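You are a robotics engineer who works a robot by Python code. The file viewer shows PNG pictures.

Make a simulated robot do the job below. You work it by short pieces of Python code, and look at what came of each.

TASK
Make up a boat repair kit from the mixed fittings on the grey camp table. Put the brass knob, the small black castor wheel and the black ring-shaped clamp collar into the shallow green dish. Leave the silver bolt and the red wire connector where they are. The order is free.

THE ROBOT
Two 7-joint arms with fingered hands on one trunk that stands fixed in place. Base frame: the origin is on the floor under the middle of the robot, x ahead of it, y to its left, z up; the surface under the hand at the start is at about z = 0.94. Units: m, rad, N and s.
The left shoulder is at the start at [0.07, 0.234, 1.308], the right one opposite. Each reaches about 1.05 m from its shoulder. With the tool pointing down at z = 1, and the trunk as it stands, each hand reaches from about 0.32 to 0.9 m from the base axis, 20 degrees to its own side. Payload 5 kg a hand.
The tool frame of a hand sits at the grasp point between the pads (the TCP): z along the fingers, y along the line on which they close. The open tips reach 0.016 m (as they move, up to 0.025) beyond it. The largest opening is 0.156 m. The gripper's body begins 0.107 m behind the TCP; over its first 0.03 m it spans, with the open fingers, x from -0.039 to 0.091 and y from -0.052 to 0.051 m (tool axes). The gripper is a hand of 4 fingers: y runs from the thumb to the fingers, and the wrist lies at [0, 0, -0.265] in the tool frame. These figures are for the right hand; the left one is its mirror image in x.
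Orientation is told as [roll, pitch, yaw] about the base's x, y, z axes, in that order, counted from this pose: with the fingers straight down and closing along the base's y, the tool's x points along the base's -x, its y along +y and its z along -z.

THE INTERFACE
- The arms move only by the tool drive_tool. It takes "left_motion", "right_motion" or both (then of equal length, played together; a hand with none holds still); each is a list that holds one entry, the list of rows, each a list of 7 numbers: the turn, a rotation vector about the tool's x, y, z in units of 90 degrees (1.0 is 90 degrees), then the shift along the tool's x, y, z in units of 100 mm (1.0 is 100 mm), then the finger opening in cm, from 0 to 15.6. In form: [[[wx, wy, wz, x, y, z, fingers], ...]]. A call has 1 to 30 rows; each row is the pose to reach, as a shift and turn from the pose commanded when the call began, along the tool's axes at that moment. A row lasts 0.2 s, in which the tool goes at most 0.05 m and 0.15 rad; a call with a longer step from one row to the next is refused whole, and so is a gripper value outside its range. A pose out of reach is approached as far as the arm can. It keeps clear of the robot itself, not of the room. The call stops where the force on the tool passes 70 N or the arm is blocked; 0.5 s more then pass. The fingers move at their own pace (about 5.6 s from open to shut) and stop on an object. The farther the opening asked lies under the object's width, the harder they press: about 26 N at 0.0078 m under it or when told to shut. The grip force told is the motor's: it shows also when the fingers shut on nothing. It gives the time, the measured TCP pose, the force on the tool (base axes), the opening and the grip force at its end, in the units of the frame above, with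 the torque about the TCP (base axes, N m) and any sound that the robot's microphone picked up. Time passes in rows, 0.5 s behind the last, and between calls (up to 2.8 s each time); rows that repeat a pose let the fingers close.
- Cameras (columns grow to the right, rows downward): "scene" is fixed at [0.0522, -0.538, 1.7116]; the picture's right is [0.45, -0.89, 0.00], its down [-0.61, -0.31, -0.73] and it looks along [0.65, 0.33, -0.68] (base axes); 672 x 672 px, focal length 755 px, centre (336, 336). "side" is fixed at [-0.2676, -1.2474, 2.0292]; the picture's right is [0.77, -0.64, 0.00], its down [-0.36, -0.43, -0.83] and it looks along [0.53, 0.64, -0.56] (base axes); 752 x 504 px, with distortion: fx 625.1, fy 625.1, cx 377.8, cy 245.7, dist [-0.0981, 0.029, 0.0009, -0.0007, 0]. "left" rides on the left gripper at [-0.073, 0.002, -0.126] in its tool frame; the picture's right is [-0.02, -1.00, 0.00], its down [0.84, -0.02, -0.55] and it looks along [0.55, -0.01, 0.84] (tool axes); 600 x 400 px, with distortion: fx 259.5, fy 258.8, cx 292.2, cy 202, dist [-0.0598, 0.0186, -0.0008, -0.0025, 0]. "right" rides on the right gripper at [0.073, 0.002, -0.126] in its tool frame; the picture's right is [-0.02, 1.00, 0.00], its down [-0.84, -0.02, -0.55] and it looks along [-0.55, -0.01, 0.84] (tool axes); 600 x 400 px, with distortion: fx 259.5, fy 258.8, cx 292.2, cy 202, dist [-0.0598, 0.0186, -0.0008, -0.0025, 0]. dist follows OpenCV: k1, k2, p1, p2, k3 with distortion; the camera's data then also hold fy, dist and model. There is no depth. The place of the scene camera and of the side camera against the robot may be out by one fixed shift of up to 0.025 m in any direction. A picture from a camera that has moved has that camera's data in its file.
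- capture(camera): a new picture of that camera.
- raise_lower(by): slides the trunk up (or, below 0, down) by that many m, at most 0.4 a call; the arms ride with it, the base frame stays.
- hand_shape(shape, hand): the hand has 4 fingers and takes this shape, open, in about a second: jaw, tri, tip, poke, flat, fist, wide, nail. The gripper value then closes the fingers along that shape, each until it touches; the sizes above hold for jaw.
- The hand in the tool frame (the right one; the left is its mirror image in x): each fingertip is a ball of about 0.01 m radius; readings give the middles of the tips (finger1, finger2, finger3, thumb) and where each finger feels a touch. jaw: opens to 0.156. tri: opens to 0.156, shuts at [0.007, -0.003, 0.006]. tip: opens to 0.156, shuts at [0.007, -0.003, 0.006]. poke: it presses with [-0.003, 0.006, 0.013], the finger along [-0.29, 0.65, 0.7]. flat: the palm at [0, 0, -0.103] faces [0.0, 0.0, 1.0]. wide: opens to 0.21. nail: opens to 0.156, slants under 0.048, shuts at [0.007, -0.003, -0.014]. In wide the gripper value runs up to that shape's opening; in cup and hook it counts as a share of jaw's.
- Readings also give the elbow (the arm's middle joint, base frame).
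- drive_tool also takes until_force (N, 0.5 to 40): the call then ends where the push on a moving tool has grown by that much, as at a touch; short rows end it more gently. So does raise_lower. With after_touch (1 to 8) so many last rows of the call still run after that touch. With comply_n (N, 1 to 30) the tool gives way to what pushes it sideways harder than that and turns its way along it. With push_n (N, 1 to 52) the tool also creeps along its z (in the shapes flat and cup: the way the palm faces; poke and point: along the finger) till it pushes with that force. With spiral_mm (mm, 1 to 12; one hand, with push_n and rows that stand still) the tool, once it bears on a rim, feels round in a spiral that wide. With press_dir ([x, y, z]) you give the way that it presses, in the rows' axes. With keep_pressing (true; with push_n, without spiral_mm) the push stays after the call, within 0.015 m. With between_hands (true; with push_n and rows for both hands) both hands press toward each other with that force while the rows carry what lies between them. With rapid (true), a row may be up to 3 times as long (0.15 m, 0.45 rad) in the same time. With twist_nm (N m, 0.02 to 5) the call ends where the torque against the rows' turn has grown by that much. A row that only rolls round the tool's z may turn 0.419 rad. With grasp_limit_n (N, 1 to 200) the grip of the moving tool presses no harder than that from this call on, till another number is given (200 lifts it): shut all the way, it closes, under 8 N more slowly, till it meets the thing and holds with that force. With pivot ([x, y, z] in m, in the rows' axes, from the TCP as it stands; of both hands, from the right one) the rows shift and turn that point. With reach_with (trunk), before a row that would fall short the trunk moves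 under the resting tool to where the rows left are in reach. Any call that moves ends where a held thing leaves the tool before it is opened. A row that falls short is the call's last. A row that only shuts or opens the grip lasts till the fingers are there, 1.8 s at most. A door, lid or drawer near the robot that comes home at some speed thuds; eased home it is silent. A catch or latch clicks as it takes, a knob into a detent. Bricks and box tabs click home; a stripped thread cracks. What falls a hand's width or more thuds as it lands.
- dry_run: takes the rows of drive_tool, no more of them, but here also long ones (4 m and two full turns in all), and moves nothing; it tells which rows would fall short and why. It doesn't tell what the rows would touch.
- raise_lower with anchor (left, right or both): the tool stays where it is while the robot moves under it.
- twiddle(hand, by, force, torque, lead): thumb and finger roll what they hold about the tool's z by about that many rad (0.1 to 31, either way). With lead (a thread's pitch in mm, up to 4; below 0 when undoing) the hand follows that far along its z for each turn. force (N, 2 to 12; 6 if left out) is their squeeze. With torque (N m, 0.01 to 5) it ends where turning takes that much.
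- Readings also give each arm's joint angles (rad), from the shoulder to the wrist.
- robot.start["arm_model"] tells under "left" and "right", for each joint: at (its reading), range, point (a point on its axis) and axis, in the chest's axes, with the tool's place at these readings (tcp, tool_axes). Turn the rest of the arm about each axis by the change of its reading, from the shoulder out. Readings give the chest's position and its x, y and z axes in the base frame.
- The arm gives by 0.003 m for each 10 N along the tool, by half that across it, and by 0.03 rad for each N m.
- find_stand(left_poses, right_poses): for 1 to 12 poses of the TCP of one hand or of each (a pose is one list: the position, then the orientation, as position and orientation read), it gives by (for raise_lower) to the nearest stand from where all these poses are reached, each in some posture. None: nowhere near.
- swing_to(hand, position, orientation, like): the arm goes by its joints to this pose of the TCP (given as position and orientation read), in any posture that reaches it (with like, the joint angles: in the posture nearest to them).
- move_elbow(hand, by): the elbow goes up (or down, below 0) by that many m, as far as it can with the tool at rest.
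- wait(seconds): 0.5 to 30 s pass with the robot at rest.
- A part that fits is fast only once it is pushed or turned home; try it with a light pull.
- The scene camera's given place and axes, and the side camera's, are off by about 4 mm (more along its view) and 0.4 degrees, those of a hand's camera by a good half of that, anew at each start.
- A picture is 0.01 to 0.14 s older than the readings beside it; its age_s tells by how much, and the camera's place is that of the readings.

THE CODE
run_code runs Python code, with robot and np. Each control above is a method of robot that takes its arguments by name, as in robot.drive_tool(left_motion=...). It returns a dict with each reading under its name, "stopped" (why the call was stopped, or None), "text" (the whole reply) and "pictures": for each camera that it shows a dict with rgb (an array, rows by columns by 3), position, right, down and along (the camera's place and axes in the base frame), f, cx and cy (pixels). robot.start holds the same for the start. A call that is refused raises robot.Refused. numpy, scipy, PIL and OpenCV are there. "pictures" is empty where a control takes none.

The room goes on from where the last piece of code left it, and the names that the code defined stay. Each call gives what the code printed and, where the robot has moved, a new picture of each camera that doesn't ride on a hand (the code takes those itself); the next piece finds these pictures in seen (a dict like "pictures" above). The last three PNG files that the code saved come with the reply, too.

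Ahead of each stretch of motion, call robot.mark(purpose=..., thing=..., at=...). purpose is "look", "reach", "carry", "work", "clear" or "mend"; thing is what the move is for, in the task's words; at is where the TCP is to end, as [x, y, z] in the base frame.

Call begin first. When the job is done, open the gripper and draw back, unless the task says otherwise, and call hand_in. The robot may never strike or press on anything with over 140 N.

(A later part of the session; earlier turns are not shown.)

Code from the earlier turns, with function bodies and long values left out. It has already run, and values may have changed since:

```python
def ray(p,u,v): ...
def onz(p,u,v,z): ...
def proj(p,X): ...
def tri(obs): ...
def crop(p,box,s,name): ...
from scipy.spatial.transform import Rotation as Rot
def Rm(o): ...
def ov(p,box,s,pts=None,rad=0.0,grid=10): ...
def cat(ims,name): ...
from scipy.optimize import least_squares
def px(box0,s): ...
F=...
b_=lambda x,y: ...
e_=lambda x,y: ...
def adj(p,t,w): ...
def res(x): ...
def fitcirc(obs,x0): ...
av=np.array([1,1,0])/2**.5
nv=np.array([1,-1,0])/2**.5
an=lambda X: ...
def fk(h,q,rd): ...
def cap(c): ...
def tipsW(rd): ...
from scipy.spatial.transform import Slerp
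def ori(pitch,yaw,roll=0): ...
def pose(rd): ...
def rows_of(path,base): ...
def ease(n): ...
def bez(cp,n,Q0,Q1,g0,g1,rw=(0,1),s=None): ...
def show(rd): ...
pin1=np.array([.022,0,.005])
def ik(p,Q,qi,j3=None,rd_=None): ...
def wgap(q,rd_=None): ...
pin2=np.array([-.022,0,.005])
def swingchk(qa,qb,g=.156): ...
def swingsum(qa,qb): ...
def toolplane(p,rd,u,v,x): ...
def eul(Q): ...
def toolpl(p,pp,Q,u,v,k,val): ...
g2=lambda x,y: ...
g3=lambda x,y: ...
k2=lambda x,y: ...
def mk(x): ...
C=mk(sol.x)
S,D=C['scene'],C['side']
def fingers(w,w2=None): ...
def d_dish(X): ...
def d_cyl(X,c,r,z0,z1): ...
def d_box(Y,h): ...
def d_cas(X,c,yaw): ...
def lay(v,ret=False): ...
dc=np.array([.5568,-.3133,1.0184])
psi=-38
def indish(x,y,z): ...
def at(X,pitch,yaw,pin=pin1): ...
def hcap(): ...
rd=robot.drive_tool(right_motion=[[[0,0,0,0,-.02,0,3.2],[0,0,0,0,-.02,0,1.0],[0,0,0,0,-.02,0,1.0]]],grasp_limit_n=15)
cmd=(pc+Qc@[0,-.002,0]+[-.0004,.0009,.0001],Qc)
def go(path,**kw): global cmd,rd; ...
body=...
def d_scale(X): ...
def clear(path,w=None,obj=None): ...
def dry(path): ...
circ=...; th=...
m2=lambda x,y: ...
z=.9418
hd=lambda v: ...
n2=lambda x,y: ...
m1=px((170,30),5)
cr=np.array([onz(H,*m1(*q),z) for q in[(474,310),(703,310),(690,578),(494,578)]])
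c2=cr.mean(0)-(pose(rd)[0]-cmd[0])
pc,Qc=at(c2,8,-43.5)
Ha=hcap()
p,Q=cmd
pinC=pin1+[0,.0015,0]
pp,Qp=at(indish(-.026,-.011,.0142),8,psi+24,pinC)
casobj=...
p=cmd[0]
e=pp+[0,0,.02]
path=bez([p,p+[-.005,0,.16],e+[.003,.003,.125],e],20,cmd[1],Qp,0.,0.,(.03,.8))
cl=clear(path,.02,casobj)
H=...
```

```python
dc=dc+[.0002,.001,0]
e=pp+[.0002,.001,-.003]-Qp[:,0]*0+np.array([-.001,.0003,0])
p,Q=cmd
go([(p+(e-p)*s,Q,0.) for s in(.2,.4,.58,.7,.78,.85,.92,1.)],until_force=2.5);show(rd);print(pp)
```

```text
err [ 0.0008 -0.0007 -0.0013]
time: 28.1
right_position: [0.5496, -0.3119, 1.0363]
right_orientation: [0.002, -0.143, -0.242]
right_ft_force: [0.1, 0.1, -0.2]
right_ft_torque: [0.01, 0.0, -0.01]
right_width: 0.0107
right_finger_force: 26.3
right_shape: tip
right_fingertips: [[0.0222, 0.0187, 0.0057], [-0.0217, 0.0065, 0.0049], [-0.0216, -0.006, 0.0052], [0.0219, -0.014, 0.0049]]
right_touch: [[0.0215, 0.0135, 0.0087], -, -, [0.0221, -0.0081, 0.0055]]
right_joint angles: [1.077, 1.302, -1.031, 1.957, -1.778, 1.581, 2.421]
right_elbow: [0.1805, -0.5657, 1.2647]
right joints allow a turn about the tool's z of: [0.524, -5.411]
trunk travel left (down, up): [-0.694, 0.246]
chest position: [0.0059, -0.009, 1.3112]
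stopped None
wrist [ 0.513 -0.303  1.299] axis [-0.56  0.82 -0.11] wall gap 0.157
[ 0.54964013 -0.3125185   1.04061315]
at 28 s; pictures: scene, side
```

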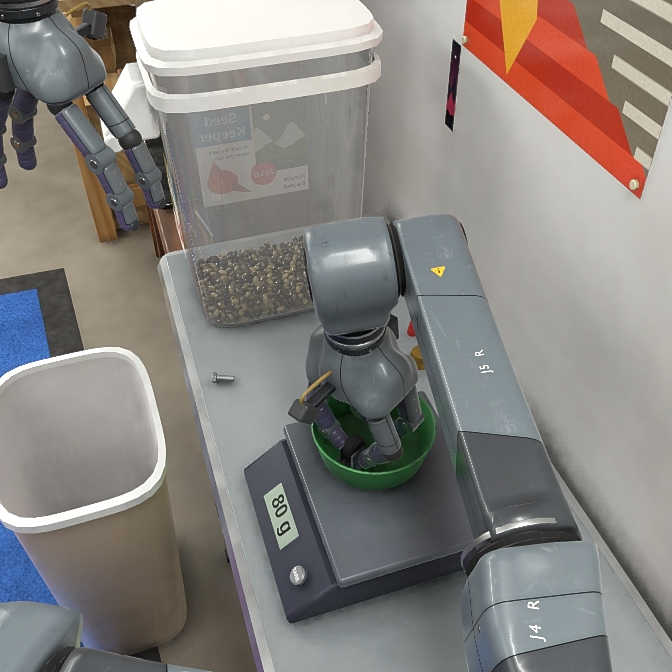

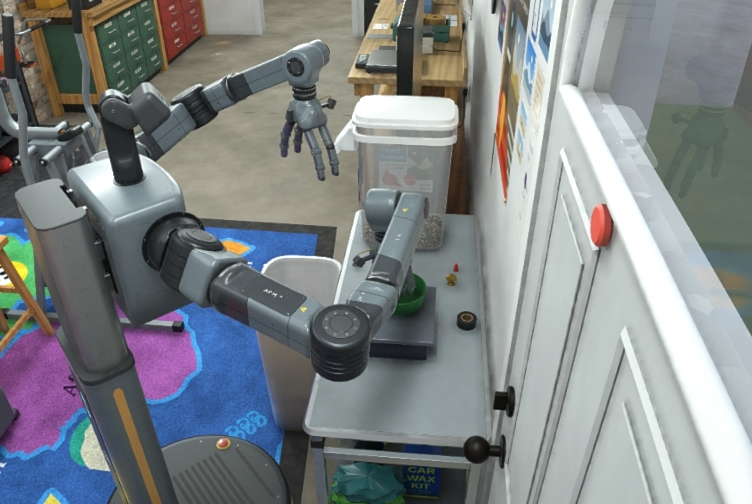

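```python
p,Q=cmd
go([(p+[0,0,-h],Q,0.) for h in(.0012,.0024,.0036,.0048,.006)],until_force=2.0);show(rd)
H=hcap();cat([ov(H,(100,0,500,300),3,None,.0007,20)],'a.png')
```

```text
!! off [-0.0009  0.0008  0.0025]
time: 29.7
right_position: [0.5482, -0.3106, 1.0337]
right_orientation: [0.002, -0.141, -0.242]
right_ft_force: [0.6, 0.4, 0.8]
right_ft_torque: [0.03, 0.02, -0.02]
right_width: 0.0102
right_finger_force: 26.5
right_shape: tip
right_fingertips: [[0.0219, 0.0179, 0.0064], [-0.0217, 0.0065, 0.0049], [-0.0216, -0.006, 0.0052], [0.0217, -0.0152, 0.0047]]
right_touch: [[0.0219, 0.0139, 0.0092], -, -, [0.0208, -0.0092, 0.0062]]
right_joint angles: [1.07, 1.307, -1.033, 1.96, -1.78, 1.573, 2.421]
right_elbow: [0.1816, -0.5661, 1.2656]
right joints allow a turn about the tool's z of: [0.524, -5.411]
trunk travel left (down, up): [-0.693, 0.247]
chest position: [0.0058, -0.009, 1.3112]
stopped in row 5 (right hand): the force on the tool changed by as much as was asked; the commanded pose now lies on the row's line, as far along as the tool got
stopped stopped in row 5 (right hand): the force on the tool changed by as much as was asked; the commanded pose now lies on the row's line, as far along as the tool got
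wrist [ 0.512 -0.302  1.296] axis [-0.56  0.82 -0.11] wall gap 0.158
at 30 s; pictures: scene, side, a.png
```

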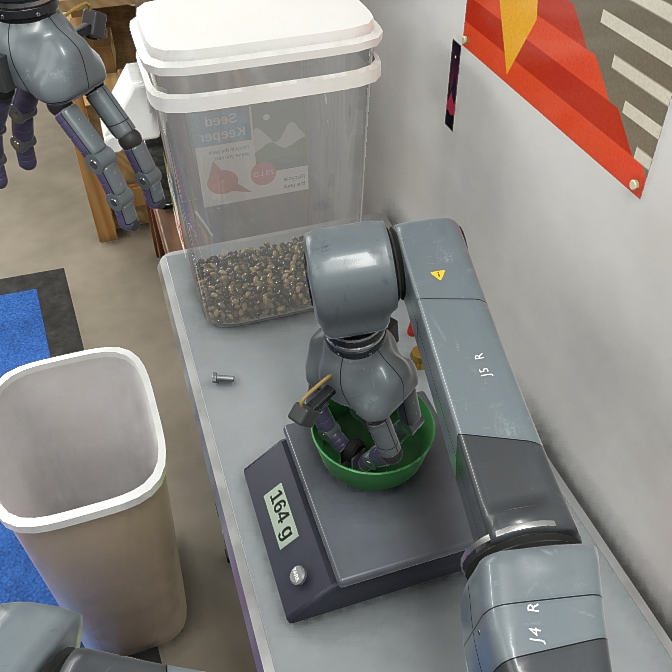

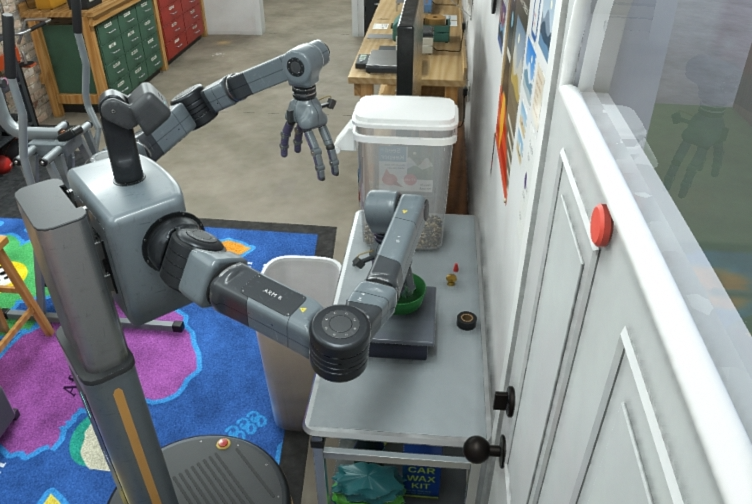

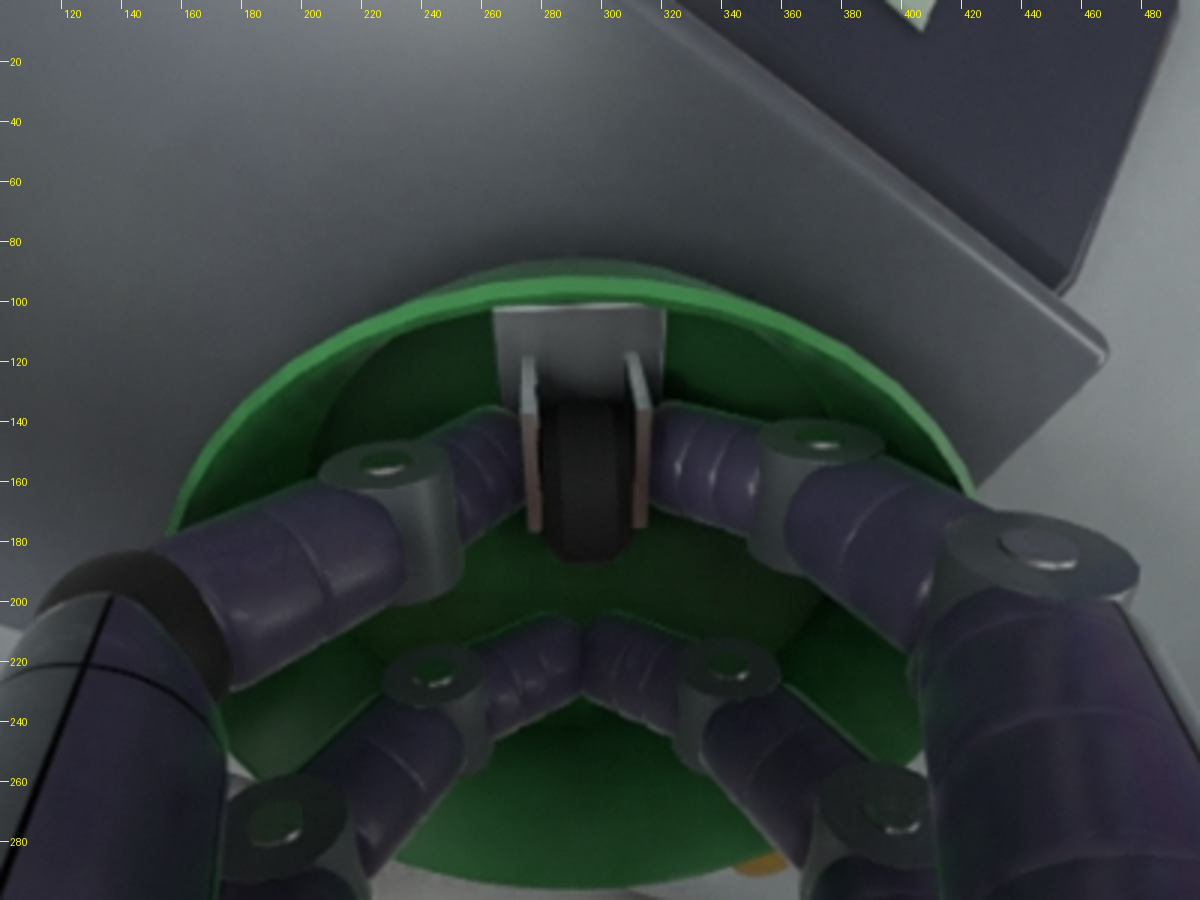

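```python
H5=H
p,Q=cmd;up=p+[.004,-.002,.06]
robot.mark(purpose='clear',thing='small black castor wheel',at=[float(v) for v in up.round(3)])
go([(p,Q,2.9)]*2+bez([p,p+[0,0,.04],up],5,Q,Q,2.9,3.6));show(rd)
H=hcap();H6=H;cat([ov(H,(100,0,500,300),3,None,.0007,20)],'a.png')
```

```text
err [ 0.0027 -0.0002 -0.0011]
time: 32.4
right_position: [0.5549, -0.3128, 1.0926]
right_orientation: [0.002, -0.143, -0.242]
right_ft_force: [0.4, -0.6, -0.2]
right_ft_torque: [0.04, -0.02, -0.03]
right_width: 0.0342
right_finger_force: 0.1
right_shape: tip
right_fingertips: [[0.0217, 0.0284, 0.007], [-0.0224, 0.0271, 0.0064], [-0.0223, -0.0275, 0.0081], [0.0227, -0.0272, 0.0071]]
right_joint angles: [1.143, 1.281, -0.972, 1.934, -1.73, 1.693, 2.403]
right_elbow: [0.1945, -0.5626, 1.2716]
right joints allow a turn about the tool's z of: [0.524, -5.411]
trunk travel left (down, up): [-0.693, 0.247]
chest position: [0.0058, -0.009, 1.3112]
stopped None
wrist [ 0.518 -0.304  1.355] axis [-0.55  0.83 -0.11] wall gap 0.152
at 32 s; pictures: scene, side, a.png
```

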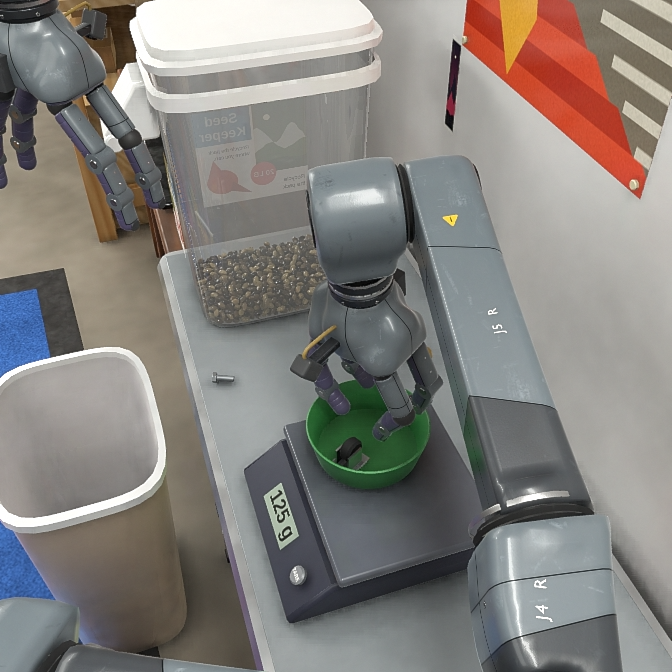

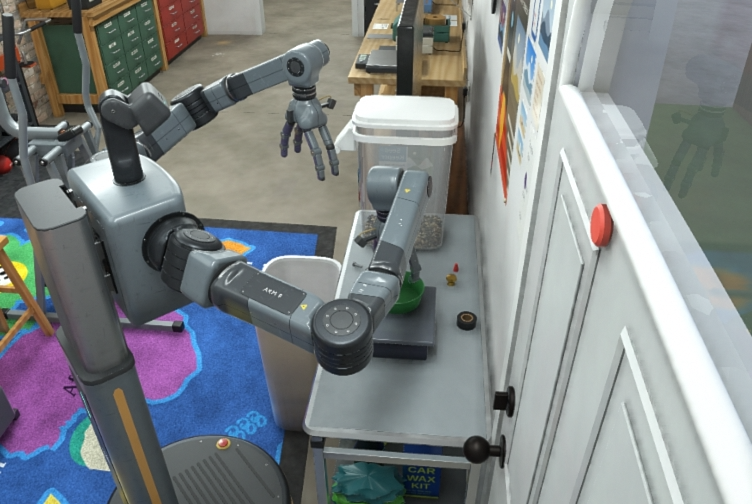

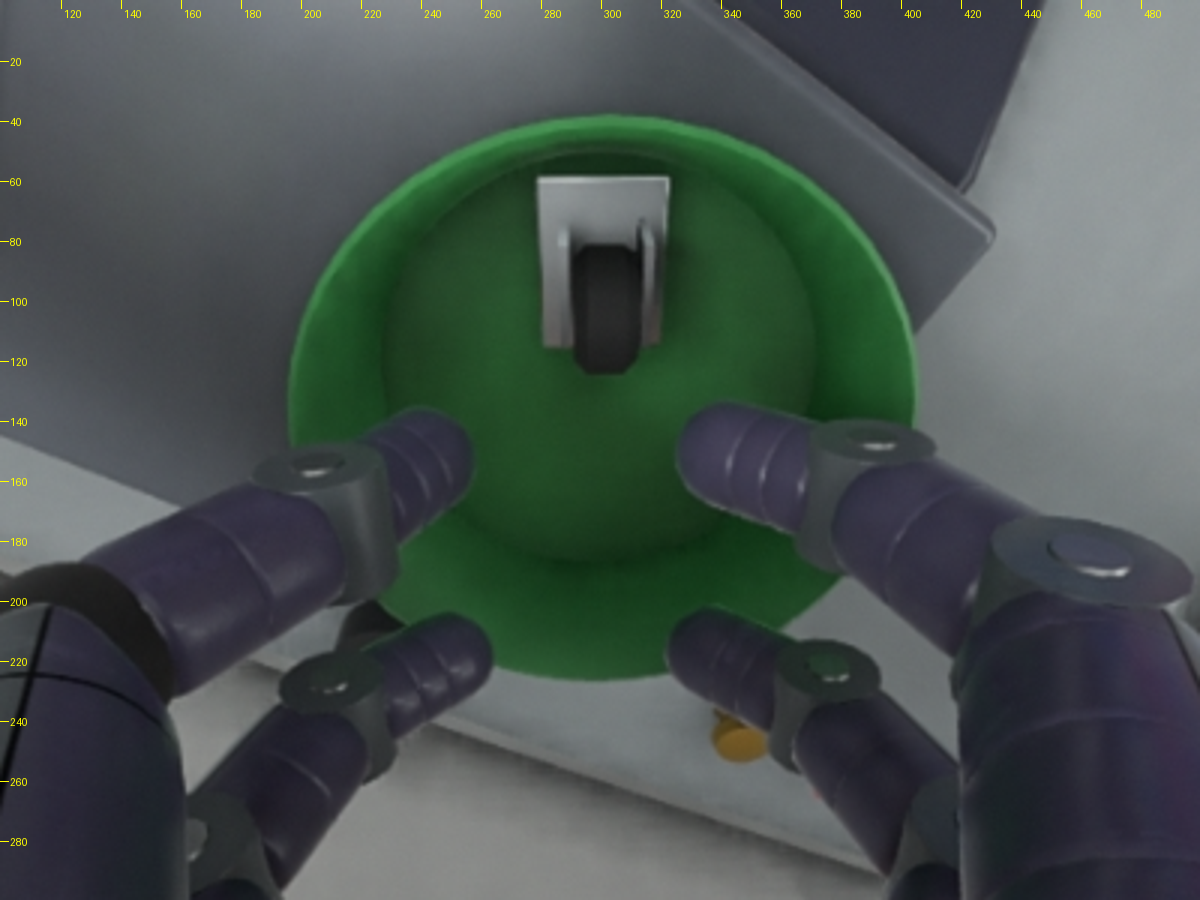

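```python
h3=px((100,0),3);S6=cap('scene')
def green(p):
    a=p['rgb'].astype(float);return (a[...,1]-np.maximum(a[...,0],a[...,2]))/(a[...,1]+10)
rimH=[(H6,h3(*q)) for q in[(289,400),(600,114),(918,385),(600,680),(375,210),(830,205),(800,617),(380,600)]]
botH=[(H6,h3(*q)) for q in[(383,365),(600,152),(815,360),(600,563),(455,513),(745,510)]]
for zz in(1.053,1.056,1.059):
    X=np.array([onz(p,*uv,zz)[:2] for p,uv in rimH]);s=least_squares(lambda x:np.linalg.norm(X-x[:2],axis=1)-x[2],[.55,-.3,.07]);print('rim',zz,s.x.round(4),np.abs(s.fun).max().round(4))
    X=np.array([onz(H5,*h3(*q),zz)[:2] for q in[(168,530),(300,362),(585,275),(850,352),(977,497),(580,889),(400,862),(780,852)]]);s=least_squares(lambda x:np.linalg.norm(X-x[:2],axis=1)-x[2],[.55,-.3,.07]);print('  before',s.x.round(4),np.abs(s.fun).max().round(4))
for zz in(1.013,1.016):
    X=np.array([onz(p,*uv,zz)[:2] for p,uv in botH]);s=least_squares(lambda x:np.linalg.norm(X-x[:2],axis=1)-x[2],[.55,-.3,.07]);print('bot',zz,s.x.round(4),np.abs(s.fun).max().round(4))
    cr=np.array([onz(H6,*h3(*q),zz+.002) for q in[(537,177),(669,177),(660,345),(543,347)]]);print('cas',cr.mean(0).round(4),np.linalg.norm(cr[0]-cr[1]).round(4),hd(cr[2]+cr[3]-cr[0]-cr[1]))
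for n,q,x in[('th dip',(320,465),.031),('f1 dip',(877,440),.031),('f1 pip',(1090,553),.033),('f2 dip',(828,668),-.013),('f3 dip',(328,680),-.013),('f3 pip',(178,840),-.011)]:
    print(n,toolplane(H6,rd,*h3(*q),x))
p,Q=pose(rd)
cat([ov(S6,(280,290,470,500),6,p+fingers(.036)@Q.T,.01,20)],'a.png')
cat([ov(S6,(280,290,470,500),6,p+body@Q.T,.0007,20)],'b.png')
```

```text
rim 1.053 [ 0.5573 -0.3061  0.0701] 0.0007
  before [ 0.5595 -0.3112  0.0711] 0.0005
rim 1.056 [ 0.5556 -0.3057  0.0688] 0.0007
  before [ 0.5564 -0.3104  0.0689] 0.0005
rim 1.059 [ 0.5538 -0.3054  0.0674] 0.0006
  before [ 0.5533 -0.3095  0.0666] 0.0005
bot 1.013 [ 0.5578 -0.3061  0.0577] 0.0005
cas [ 0.5253 -0.2974  1.015 ] 0.0296 -14.656703852124041
bot 1.016 [ 0.5564 -0.3059  0.0568] 0.0005
cas [ 0.5244 -0.2973  1.018 ] 0.0292 -14.6567038521239
th dip [ 0.031  -0.0362 -0.0205]
f1 dip [ 0.031   0.0476 -0.0144]
f1 pip [ 0.033   0.0579 -0.0545]
f2 dip [-0.013   0.0467 -0.014 ]
f3 dip [-0.013  -0.0451 -0.0152]
f3 pip [-0.011  -0.0555 -0.0544]
at 32 s; pictures: a.png, b.png
```

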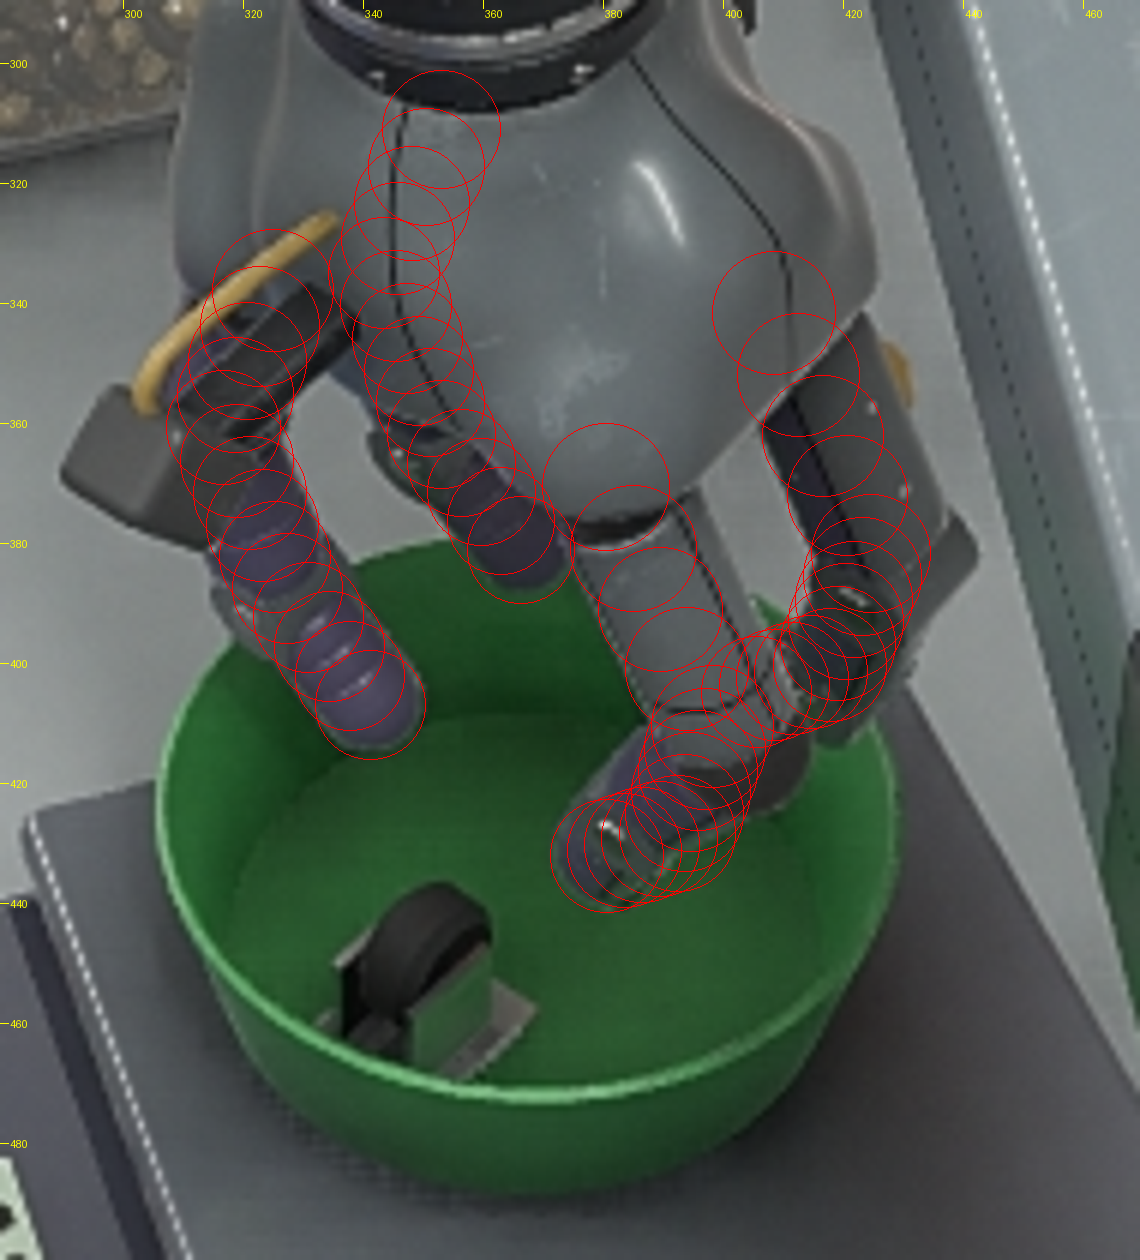

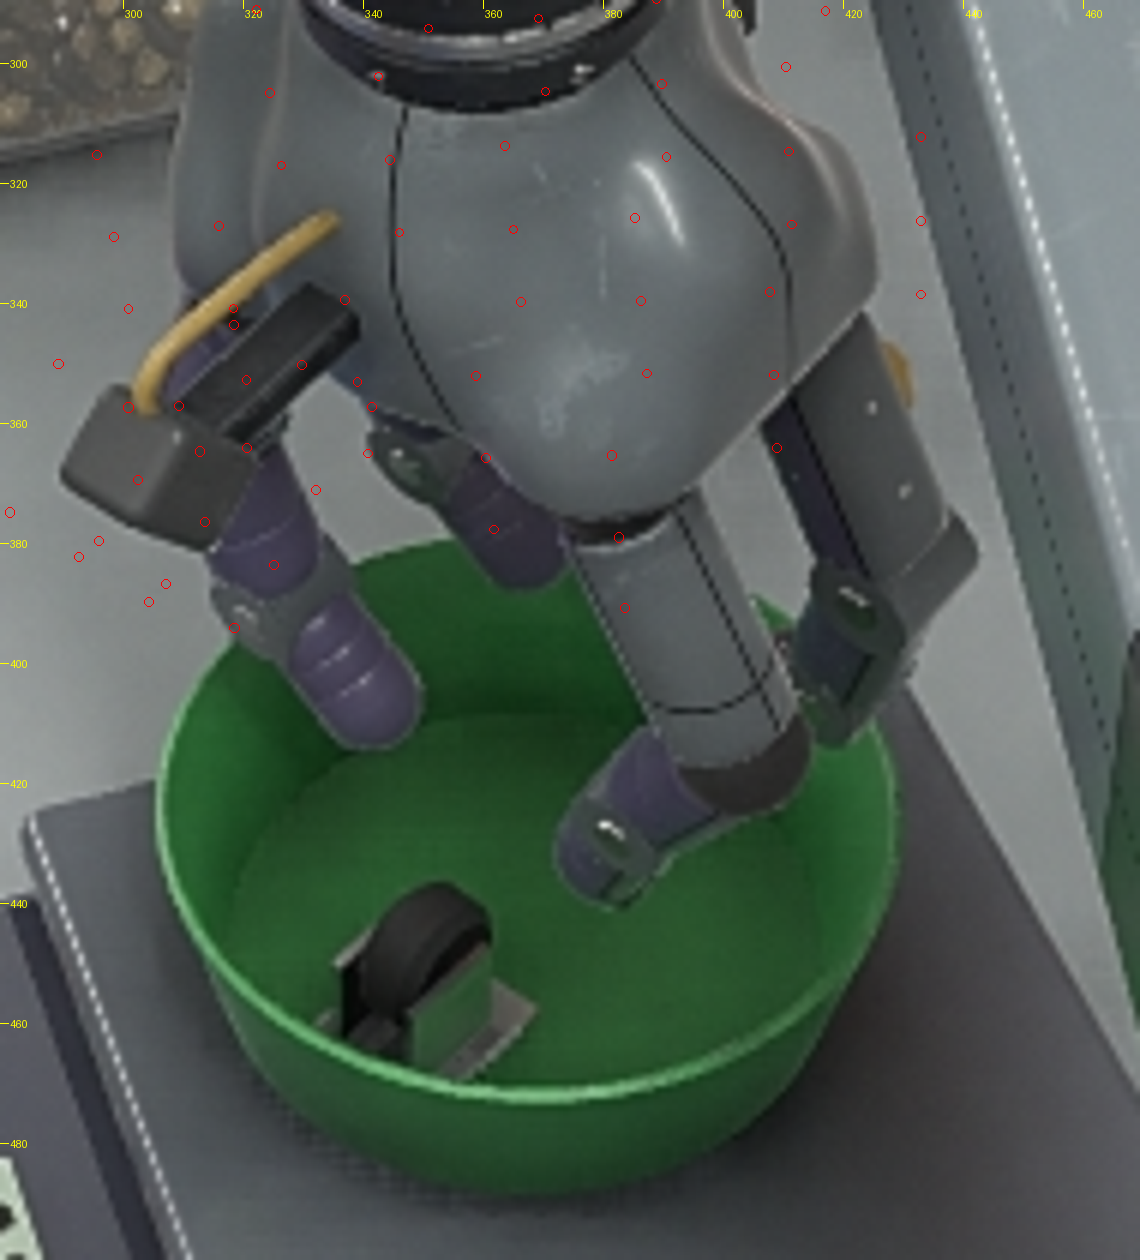

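```python
dc=np.array([.5565,-.306,1.0135]);casP=np.array([.525,-.2974])
def fingers(w,w2=None):
    out=[]
    for x,ww in((.022,w),(-.022,w if w2 is None else w2)):
        al=np.radians(np.interp(ww,[0,.02,.035,.06,.156],[52,47,43,35,0]))
        T=np.array([ww/2+.0095,.005]);Dp=T+.028*np.array([np.sin(al),-np.cos(al)]);Pp=np.array([.0555+(ww-.02)*.2,-.055]);M=np.array([.038,-.107])
        ch=np.vstack([np.linspace(T,Dp,5),np.linspace(Dp,Pp,6)[1:],np.linspace(Pp,M,5)[1:]])
        for s in(1,-1): out.append(np.c_[np.full(len(ch),x),s*ch[:,0],ch[:,1]])
    return np.vstack(out)
def d_dish(X):
    r=np.hypot(X[:,0],X[:,1]);A=np.array([.0575,0]);B=np.array([.0675,.0425]);Pq=np.c_[r,X[:,2]]
    t=np.clip((Pq-A)@(B-A)/((B-A)@(B-A)),0,1);return np.linalg.norm(Pq-A-t[:,None]*(B-A),axis=1)
def wg(path):
    q=np.array(rd['right_joint angles']);o=[]
    for p,Q,_ in path:q,e=ik(p,Q,q,-1.0);o.append(round(wgap(q)*1000))
    return o
ring=np.array([.6862,-.4361,.959])
pr,Qr=at(ring,12,-43,pin2);e=pr+[-.007,.007,.055]
p,Q=cmd
path=bez([p,p+[.02,-.02,.03],e+[-.015,.015,.13],e],13,Q,Qr,3.6,7.0,(0,.7))
cl=clear(path);print(cl,wg(path));print(clear([(pr,Qr,7.)]),wg([(pr,Qr,7.)]));dry(path+[(pr,Qr,7.)])
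if cl['fdish']>12 and cl['fscale']>12:
    robot.mark(purpose='reach',thing='black ring-shaped clamp collar',at=[float(v) for v in pr.round(3)])
    go(path);show(rd)
    H=hcap();H7=H;rc=np.c_[.6862+.026*np.cos(th),-.4361+.026*np.sin(th),0*th+.9648]
    cat([ov(H,(100,0,500,300),3,rc,.0005,20)],'a.png')
    W=pose(rd)[0]-pose(rd)[1][:,2]*.265
    wl=[W+nv*(n-W@nv)+av*a for n in(.818,.828,.838,.848) for a in(-.04,)]
    cat([ov(cap('side'),(390,150,530,340),5,wl,.001,20),ov(cap('scene'),(450,170,672,480),3,wl,.001,20)],'b.png')
```

```text
{'fdish': 30, 'fscale': 22, 'fwall': 53, 'fbox': 248, 'ftable': 55, 'fred': 173, 'bdish': 60, 'bscale': 95, 'bwall': 56, 'bbox': 271, 'btable': 171, 'bred': 236} [151, 145, 133, 118, 99, 79, 62, 49, 40, 33, 29, 27, 27]
{'fdish': 44, 'fscale': 20, 'fwall': 43, 'fbox': 248, 'ftable': 0, 'fred': 160, 'bdish': 12, 'bscale': 40, 'bwall': 46, 'bbox': 271, 'btable': 116, 'bred': 203} [17]
every row is in reach
err [ 0.0007  0.0002 -0.0006]
time: 35.2
right_position: [0.6634, -0.4135, 1.0137]
right_orientation: [-0.003, -0.204, -0.751]
right_ft_force: [-0.3, 0.5, 0.5]
right_ft_torque: [-0.01, 0.0, -0.01]
right_width: 0.0683
right_finger_force: 0.1
right_shape: tip
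right_fingertips: [[0.022, 0.0449, 0.008], [-0.0218, 0.0442, 0.0062], [-0.0223, -0.0437, 0.0084], [0.0221, -0.0438, 0.0065]]
right_joint angles: [1.096, 1.136, -1.011, 1.541, -1.96, 1.59, 2.648]
right_elbow: [0.2316, -0.5408, 1.2444]
right joints allow a turn about the tool's z of: [0.349, -5.585]
trunk travel left (down, up): [-0.693, 0.247]
chest position: [0.0058, -0.0091, 1.3112]
stopped None
wrist [ 0.625 -0.376  1.273] axis [-0.31  0.93 -0.19] wall gap 0.025
at 35 s; pictures: scene, side, a.png, b.png
```

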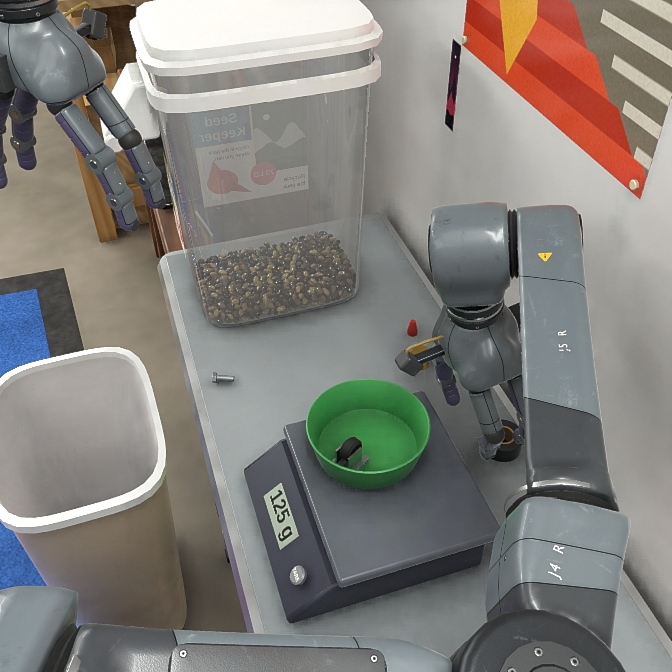

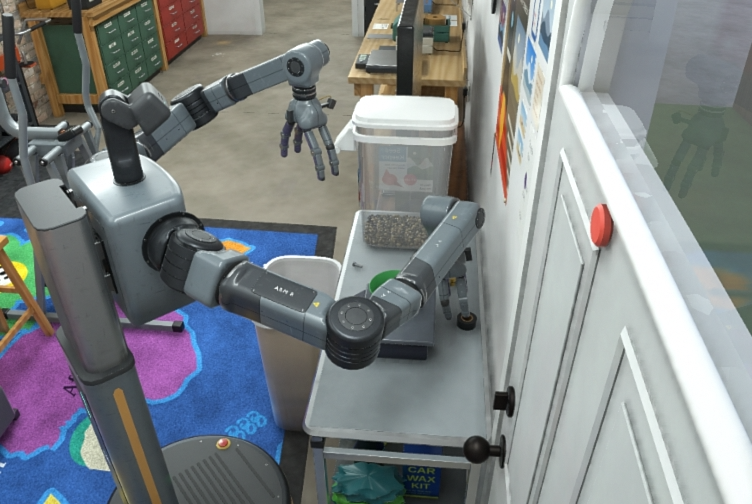

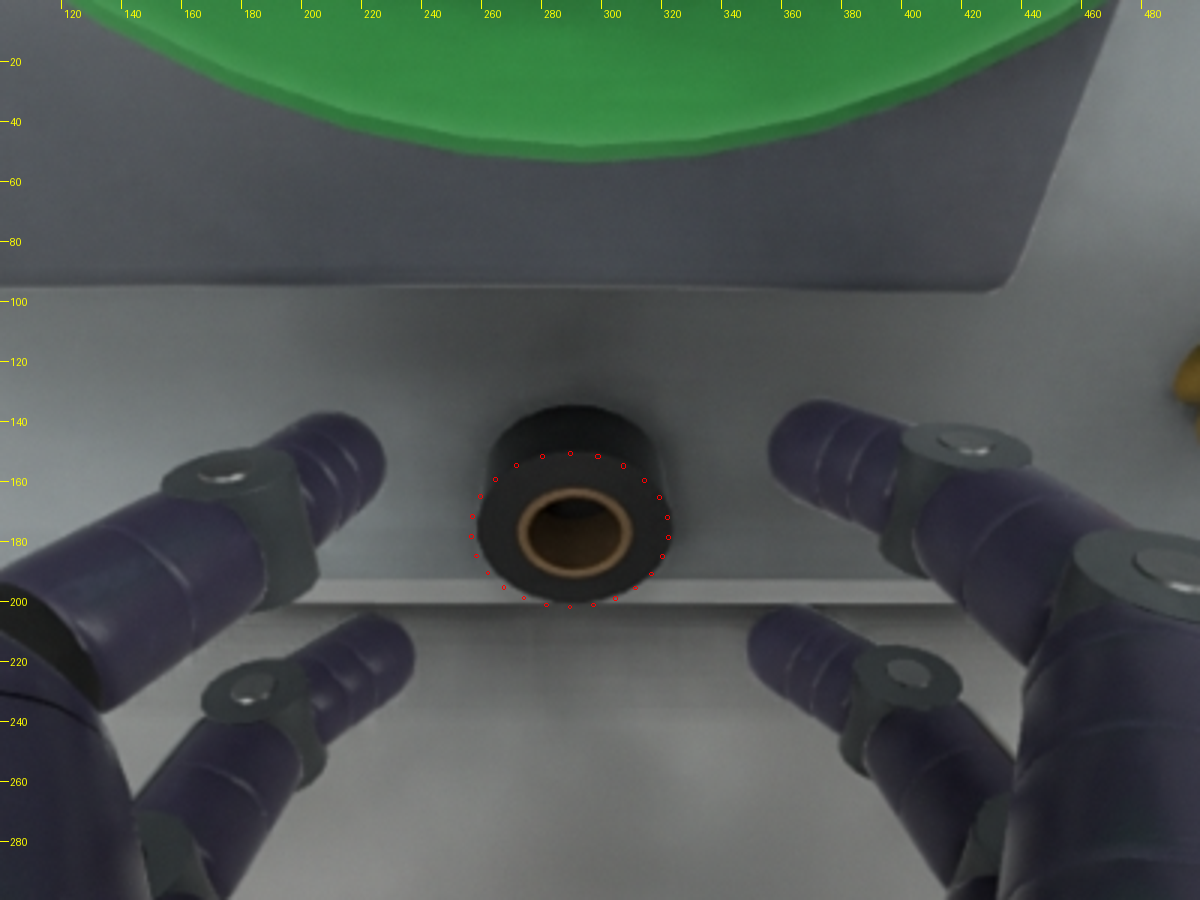

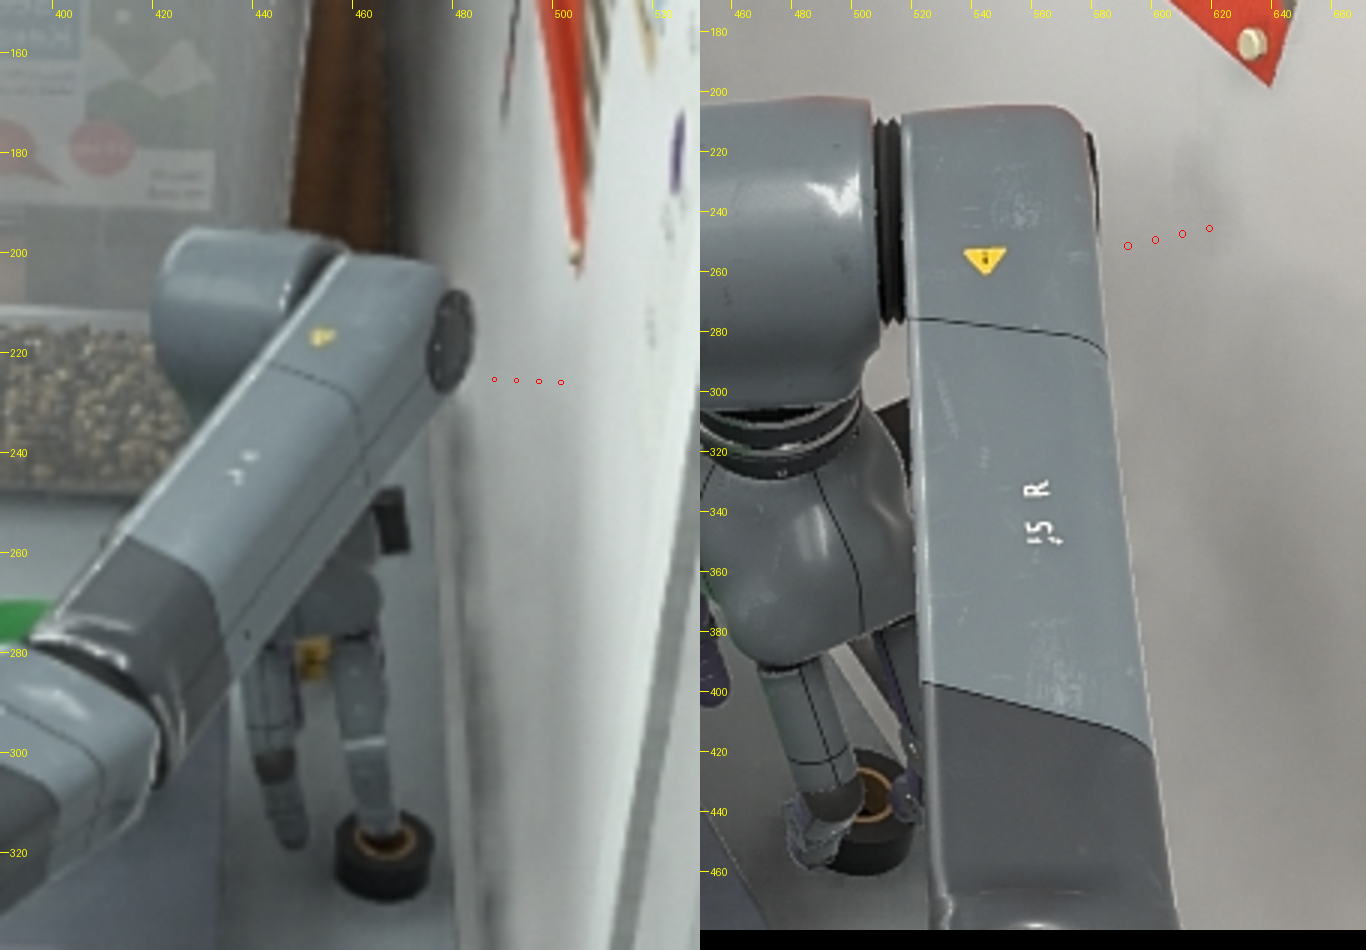

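```python
rc_=onz(H7,*h3(575,532),.9648);print(rc_,tri([(H7,*h3(575,532)),(C['H2'],*F['ring']['H2']),(S,*F['ring']['scene'])]))
ring=np.array([*((rc_[:2]*2+[.6862,-.4361])/3),.9578])
pr,Qr=at(ring,10,-43,pin2)
path=bez([cmd[0],pr+[-.001,.001,.025],pr],8,cmd[1],Qr,7.0,7.0,(0,.8))
print(clear(path),wg(path))
go(path,until_force=3);show(rd);print(tipsW(rd).round(4))
H=hcap();cat([ov(H,(100,0,500,300),3,rc,.0005,20)],'a.png')
cat([ov(cap('side'),(390,190,530,345),6,None,.001,20)],'b.png')
```

```text
[ 0.68592533 -0.43395177  0.9648    ] (array([ 0.6864, -0.4357,  0.9644]), [0.0013, 0.0008, 0.0006])
{'fdish': 47, 'fscale': 21, 'fwall': 44, 'fbox': 247, 'ftable': 0, 'fred': 159, 'bdish': 12, 'bscale': 42, 'bwall': 42, 'bbox': 270, 'btable': 118, 'bred': 202} [25, 23, 19, 15, 12, 10, 9, 9]
!! off [-0.0015 -0.0014  0.0039]
time: 38.2
right_position: [0.668, -0.4207, 0.9628]
right_orientation: [-0.001, -0.179, -0.75]
right_ft_force: [-1.0, 0.3, 0.2]
right_ft_torque: [0.03, 0.01, -0.02]
right_width: 0.0684
right_finger_force: 0.1
right_shape: tip
right_fingertips: [[0.022, 0.0449, 0.008], [-0.022, 0.0448, 0.0056], [-0.0223, -0.0437, 0.0084], [0.0221, -0.0438, 0.0065]]
right_touch: [[0.028, 0.045, 0.0179], -, -, -]
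right_joint angles: [1.058, 1.117, -1.059, 1.471, -1.955, 1.501, 2.621]
right_elbow: [0.2338, -0.539, 1.2306]
right joints allow a turn about the tool's z of: [0.349, -5.585]
trunk travel left (down, up): [-0.693, 0.247]
chest position: [0.0058, -0.0091, 1.3114]
stopped in row 8 (right hand): the force on the tool changed by as much as was asked; the commanded pose now lies on the row's line, as far along as the tool got
stopped stopped in row 8 (right hand): the force on the tool changed by as much as was asked; the commanded pose now lies on the row's line, as far along as the tool got
wrist [ 0.634 -0.388  1.224] axis [-0.28  0.94 -0.16] wall gap 0.01
[[ 0.6838 -0.3741  0.951 ]
 [ 0.7151 -0.4034  0.9612]
 [ 0.6554 -0.4687  0.9585]
 [ 0.6231 -0.4387  0.9525]]
at 38 s; pictures: scene, side, a.png, b.png
```

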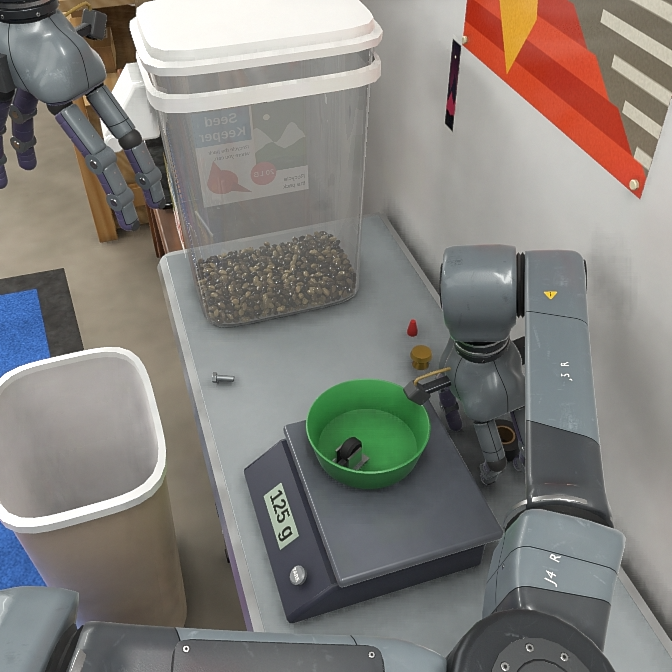

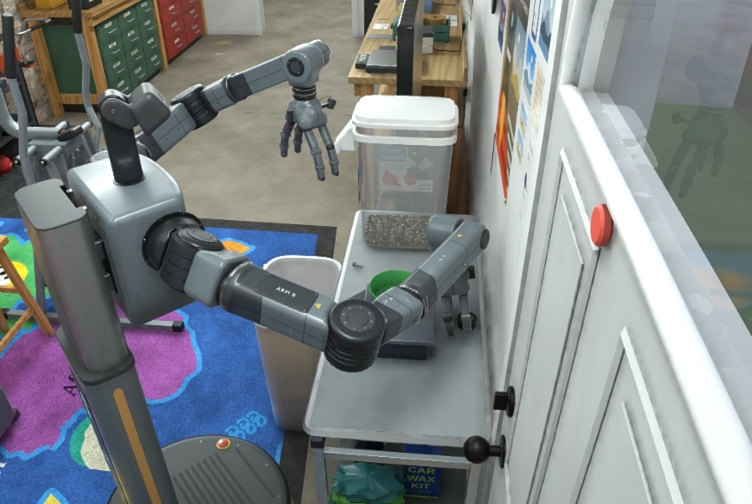

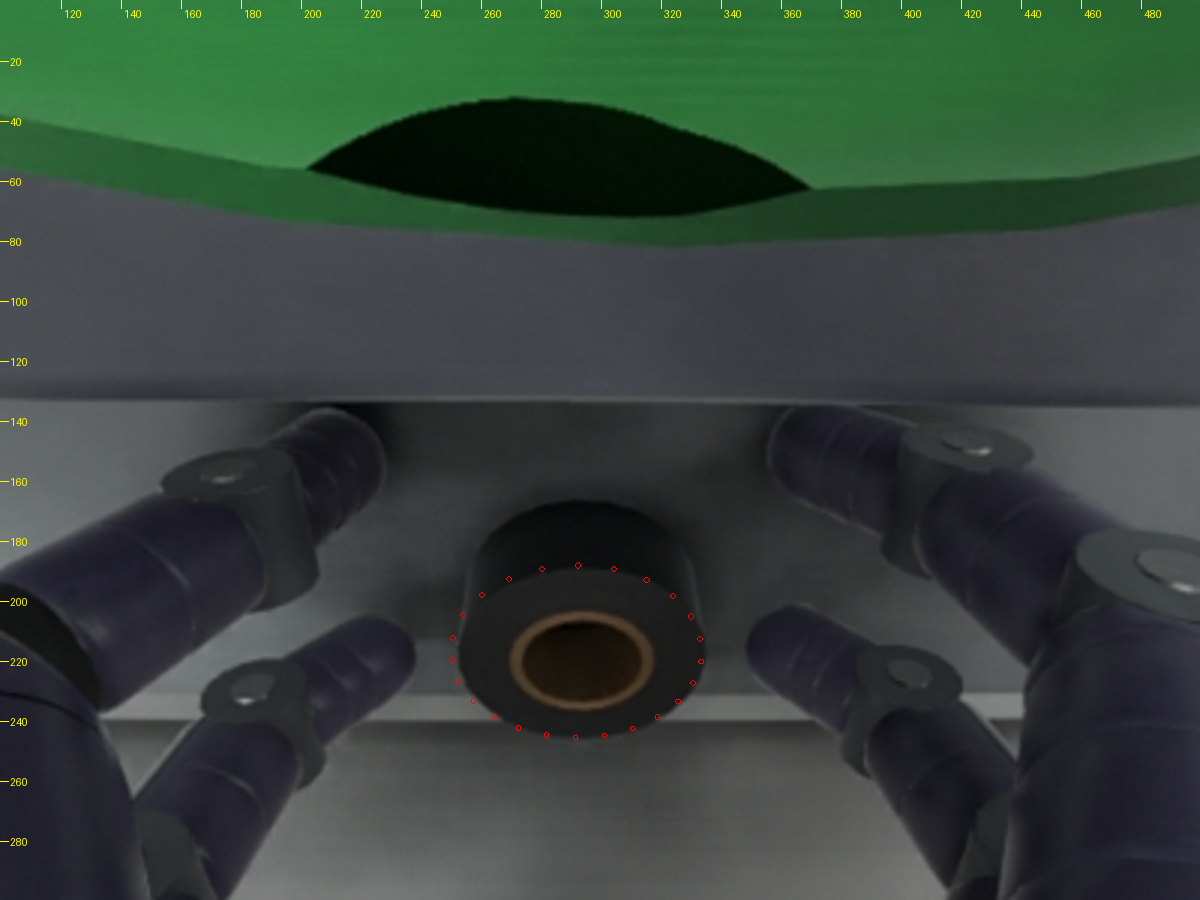

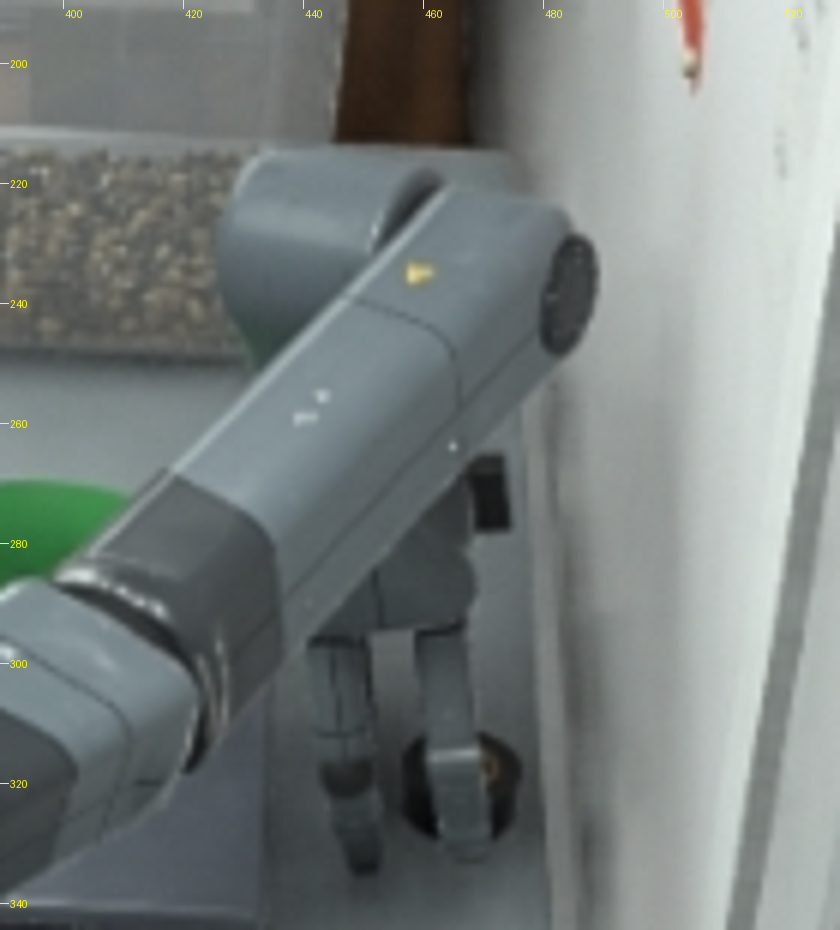

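```python
p,Q=cmd
X=p+Q@pin2;print(X,onz(H,*h3(582,661),.9648))
X2=X+[.0007,-.0002,-.0035]
pr,Qr=at(X2,8.6,-43,pin2)
sl=Slerp([0,1],Rot.from_matrix([Q,Qr]))
path=[(p+(pr-p)*s,sl(s).as_matrix(),g) for s,g in[(.1,6.5),(.4,6.1),(.75,5.7),(1,5.3)]]+[(pr,Qr,4.9),(pr,Qr,0.),(pr,Qr,0.)]
go(path);show(rd);print(tipsW(rd).round(4))
H=hcap();cat([ov(H,(100,0,500,300),3,None,.0005,20)],'a.png')
cat([ov(cap('side'),(390,190,530,345),6,None,.001,20)],'b.png')
```

```text
[ 0.68448792 -0.43606692  0.9617969 ] [ 0.68700647 -0.43532808  0.9648    ]
!! off [ 0.0014  0.0007 -0.0004]
time: 40.0
right_position: [0.6701, -0.4202, 0.9596]
right_orientation: [0.0, -0.145, -0.752]
right_ft_force: [0.1, 0.6, -0.8]
right_mean force: [-0.1, 0.05, 0.95]
right_ft_torque: [0.03, -0.02, 0.01]
right_width: 0.0358
right_finger_force: 25.9
right_shape: tip
right_fingertips: [[0.0224, 0.0018, -0.0032], [-0.0221, 0.0318, 0.0049], [-0.0225, -0.0315, 0.0053], [0.022, -0.012, -0.0018]]
right_touch: [-, [-0.0212, 0.0256, 0.0051], [-0.0234, -0.0264, 0.0048], -]
right_joint angles: [1.058, 1.1, -1.056, 1.431, -1.932, 1.51, 2.595]
right_elbow: [0.2398, -0.5325, 1.232]
right joints allow a turn about the tool's z of: [0.349, -5.585]
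trunk travel left (down, up): [-0.693, 0.247]
chest position: [0.0059, -0.0092, 1.3114]
stopped in row 6 (right hand): the held thing left the tool; the commanded pose is now the measured one
stopped stopped in row 6 (right hand): the held thing left the tool; the commanded pose is now the measured one
wrist [ 0.642 -0.394  1.222] axis [-0.26  0.96 -0.13] wall gap 0.0
[[ 0.6548 -0.4034  0.9595]
 [ 0.7083 -0.4124  0.9579]
 [ 0.6654 -0.4589  0.9576]
 [ 0.6458 -0.4139  0.9582]]
at 40 s; pictures: scene, side, a.png, b.png
```

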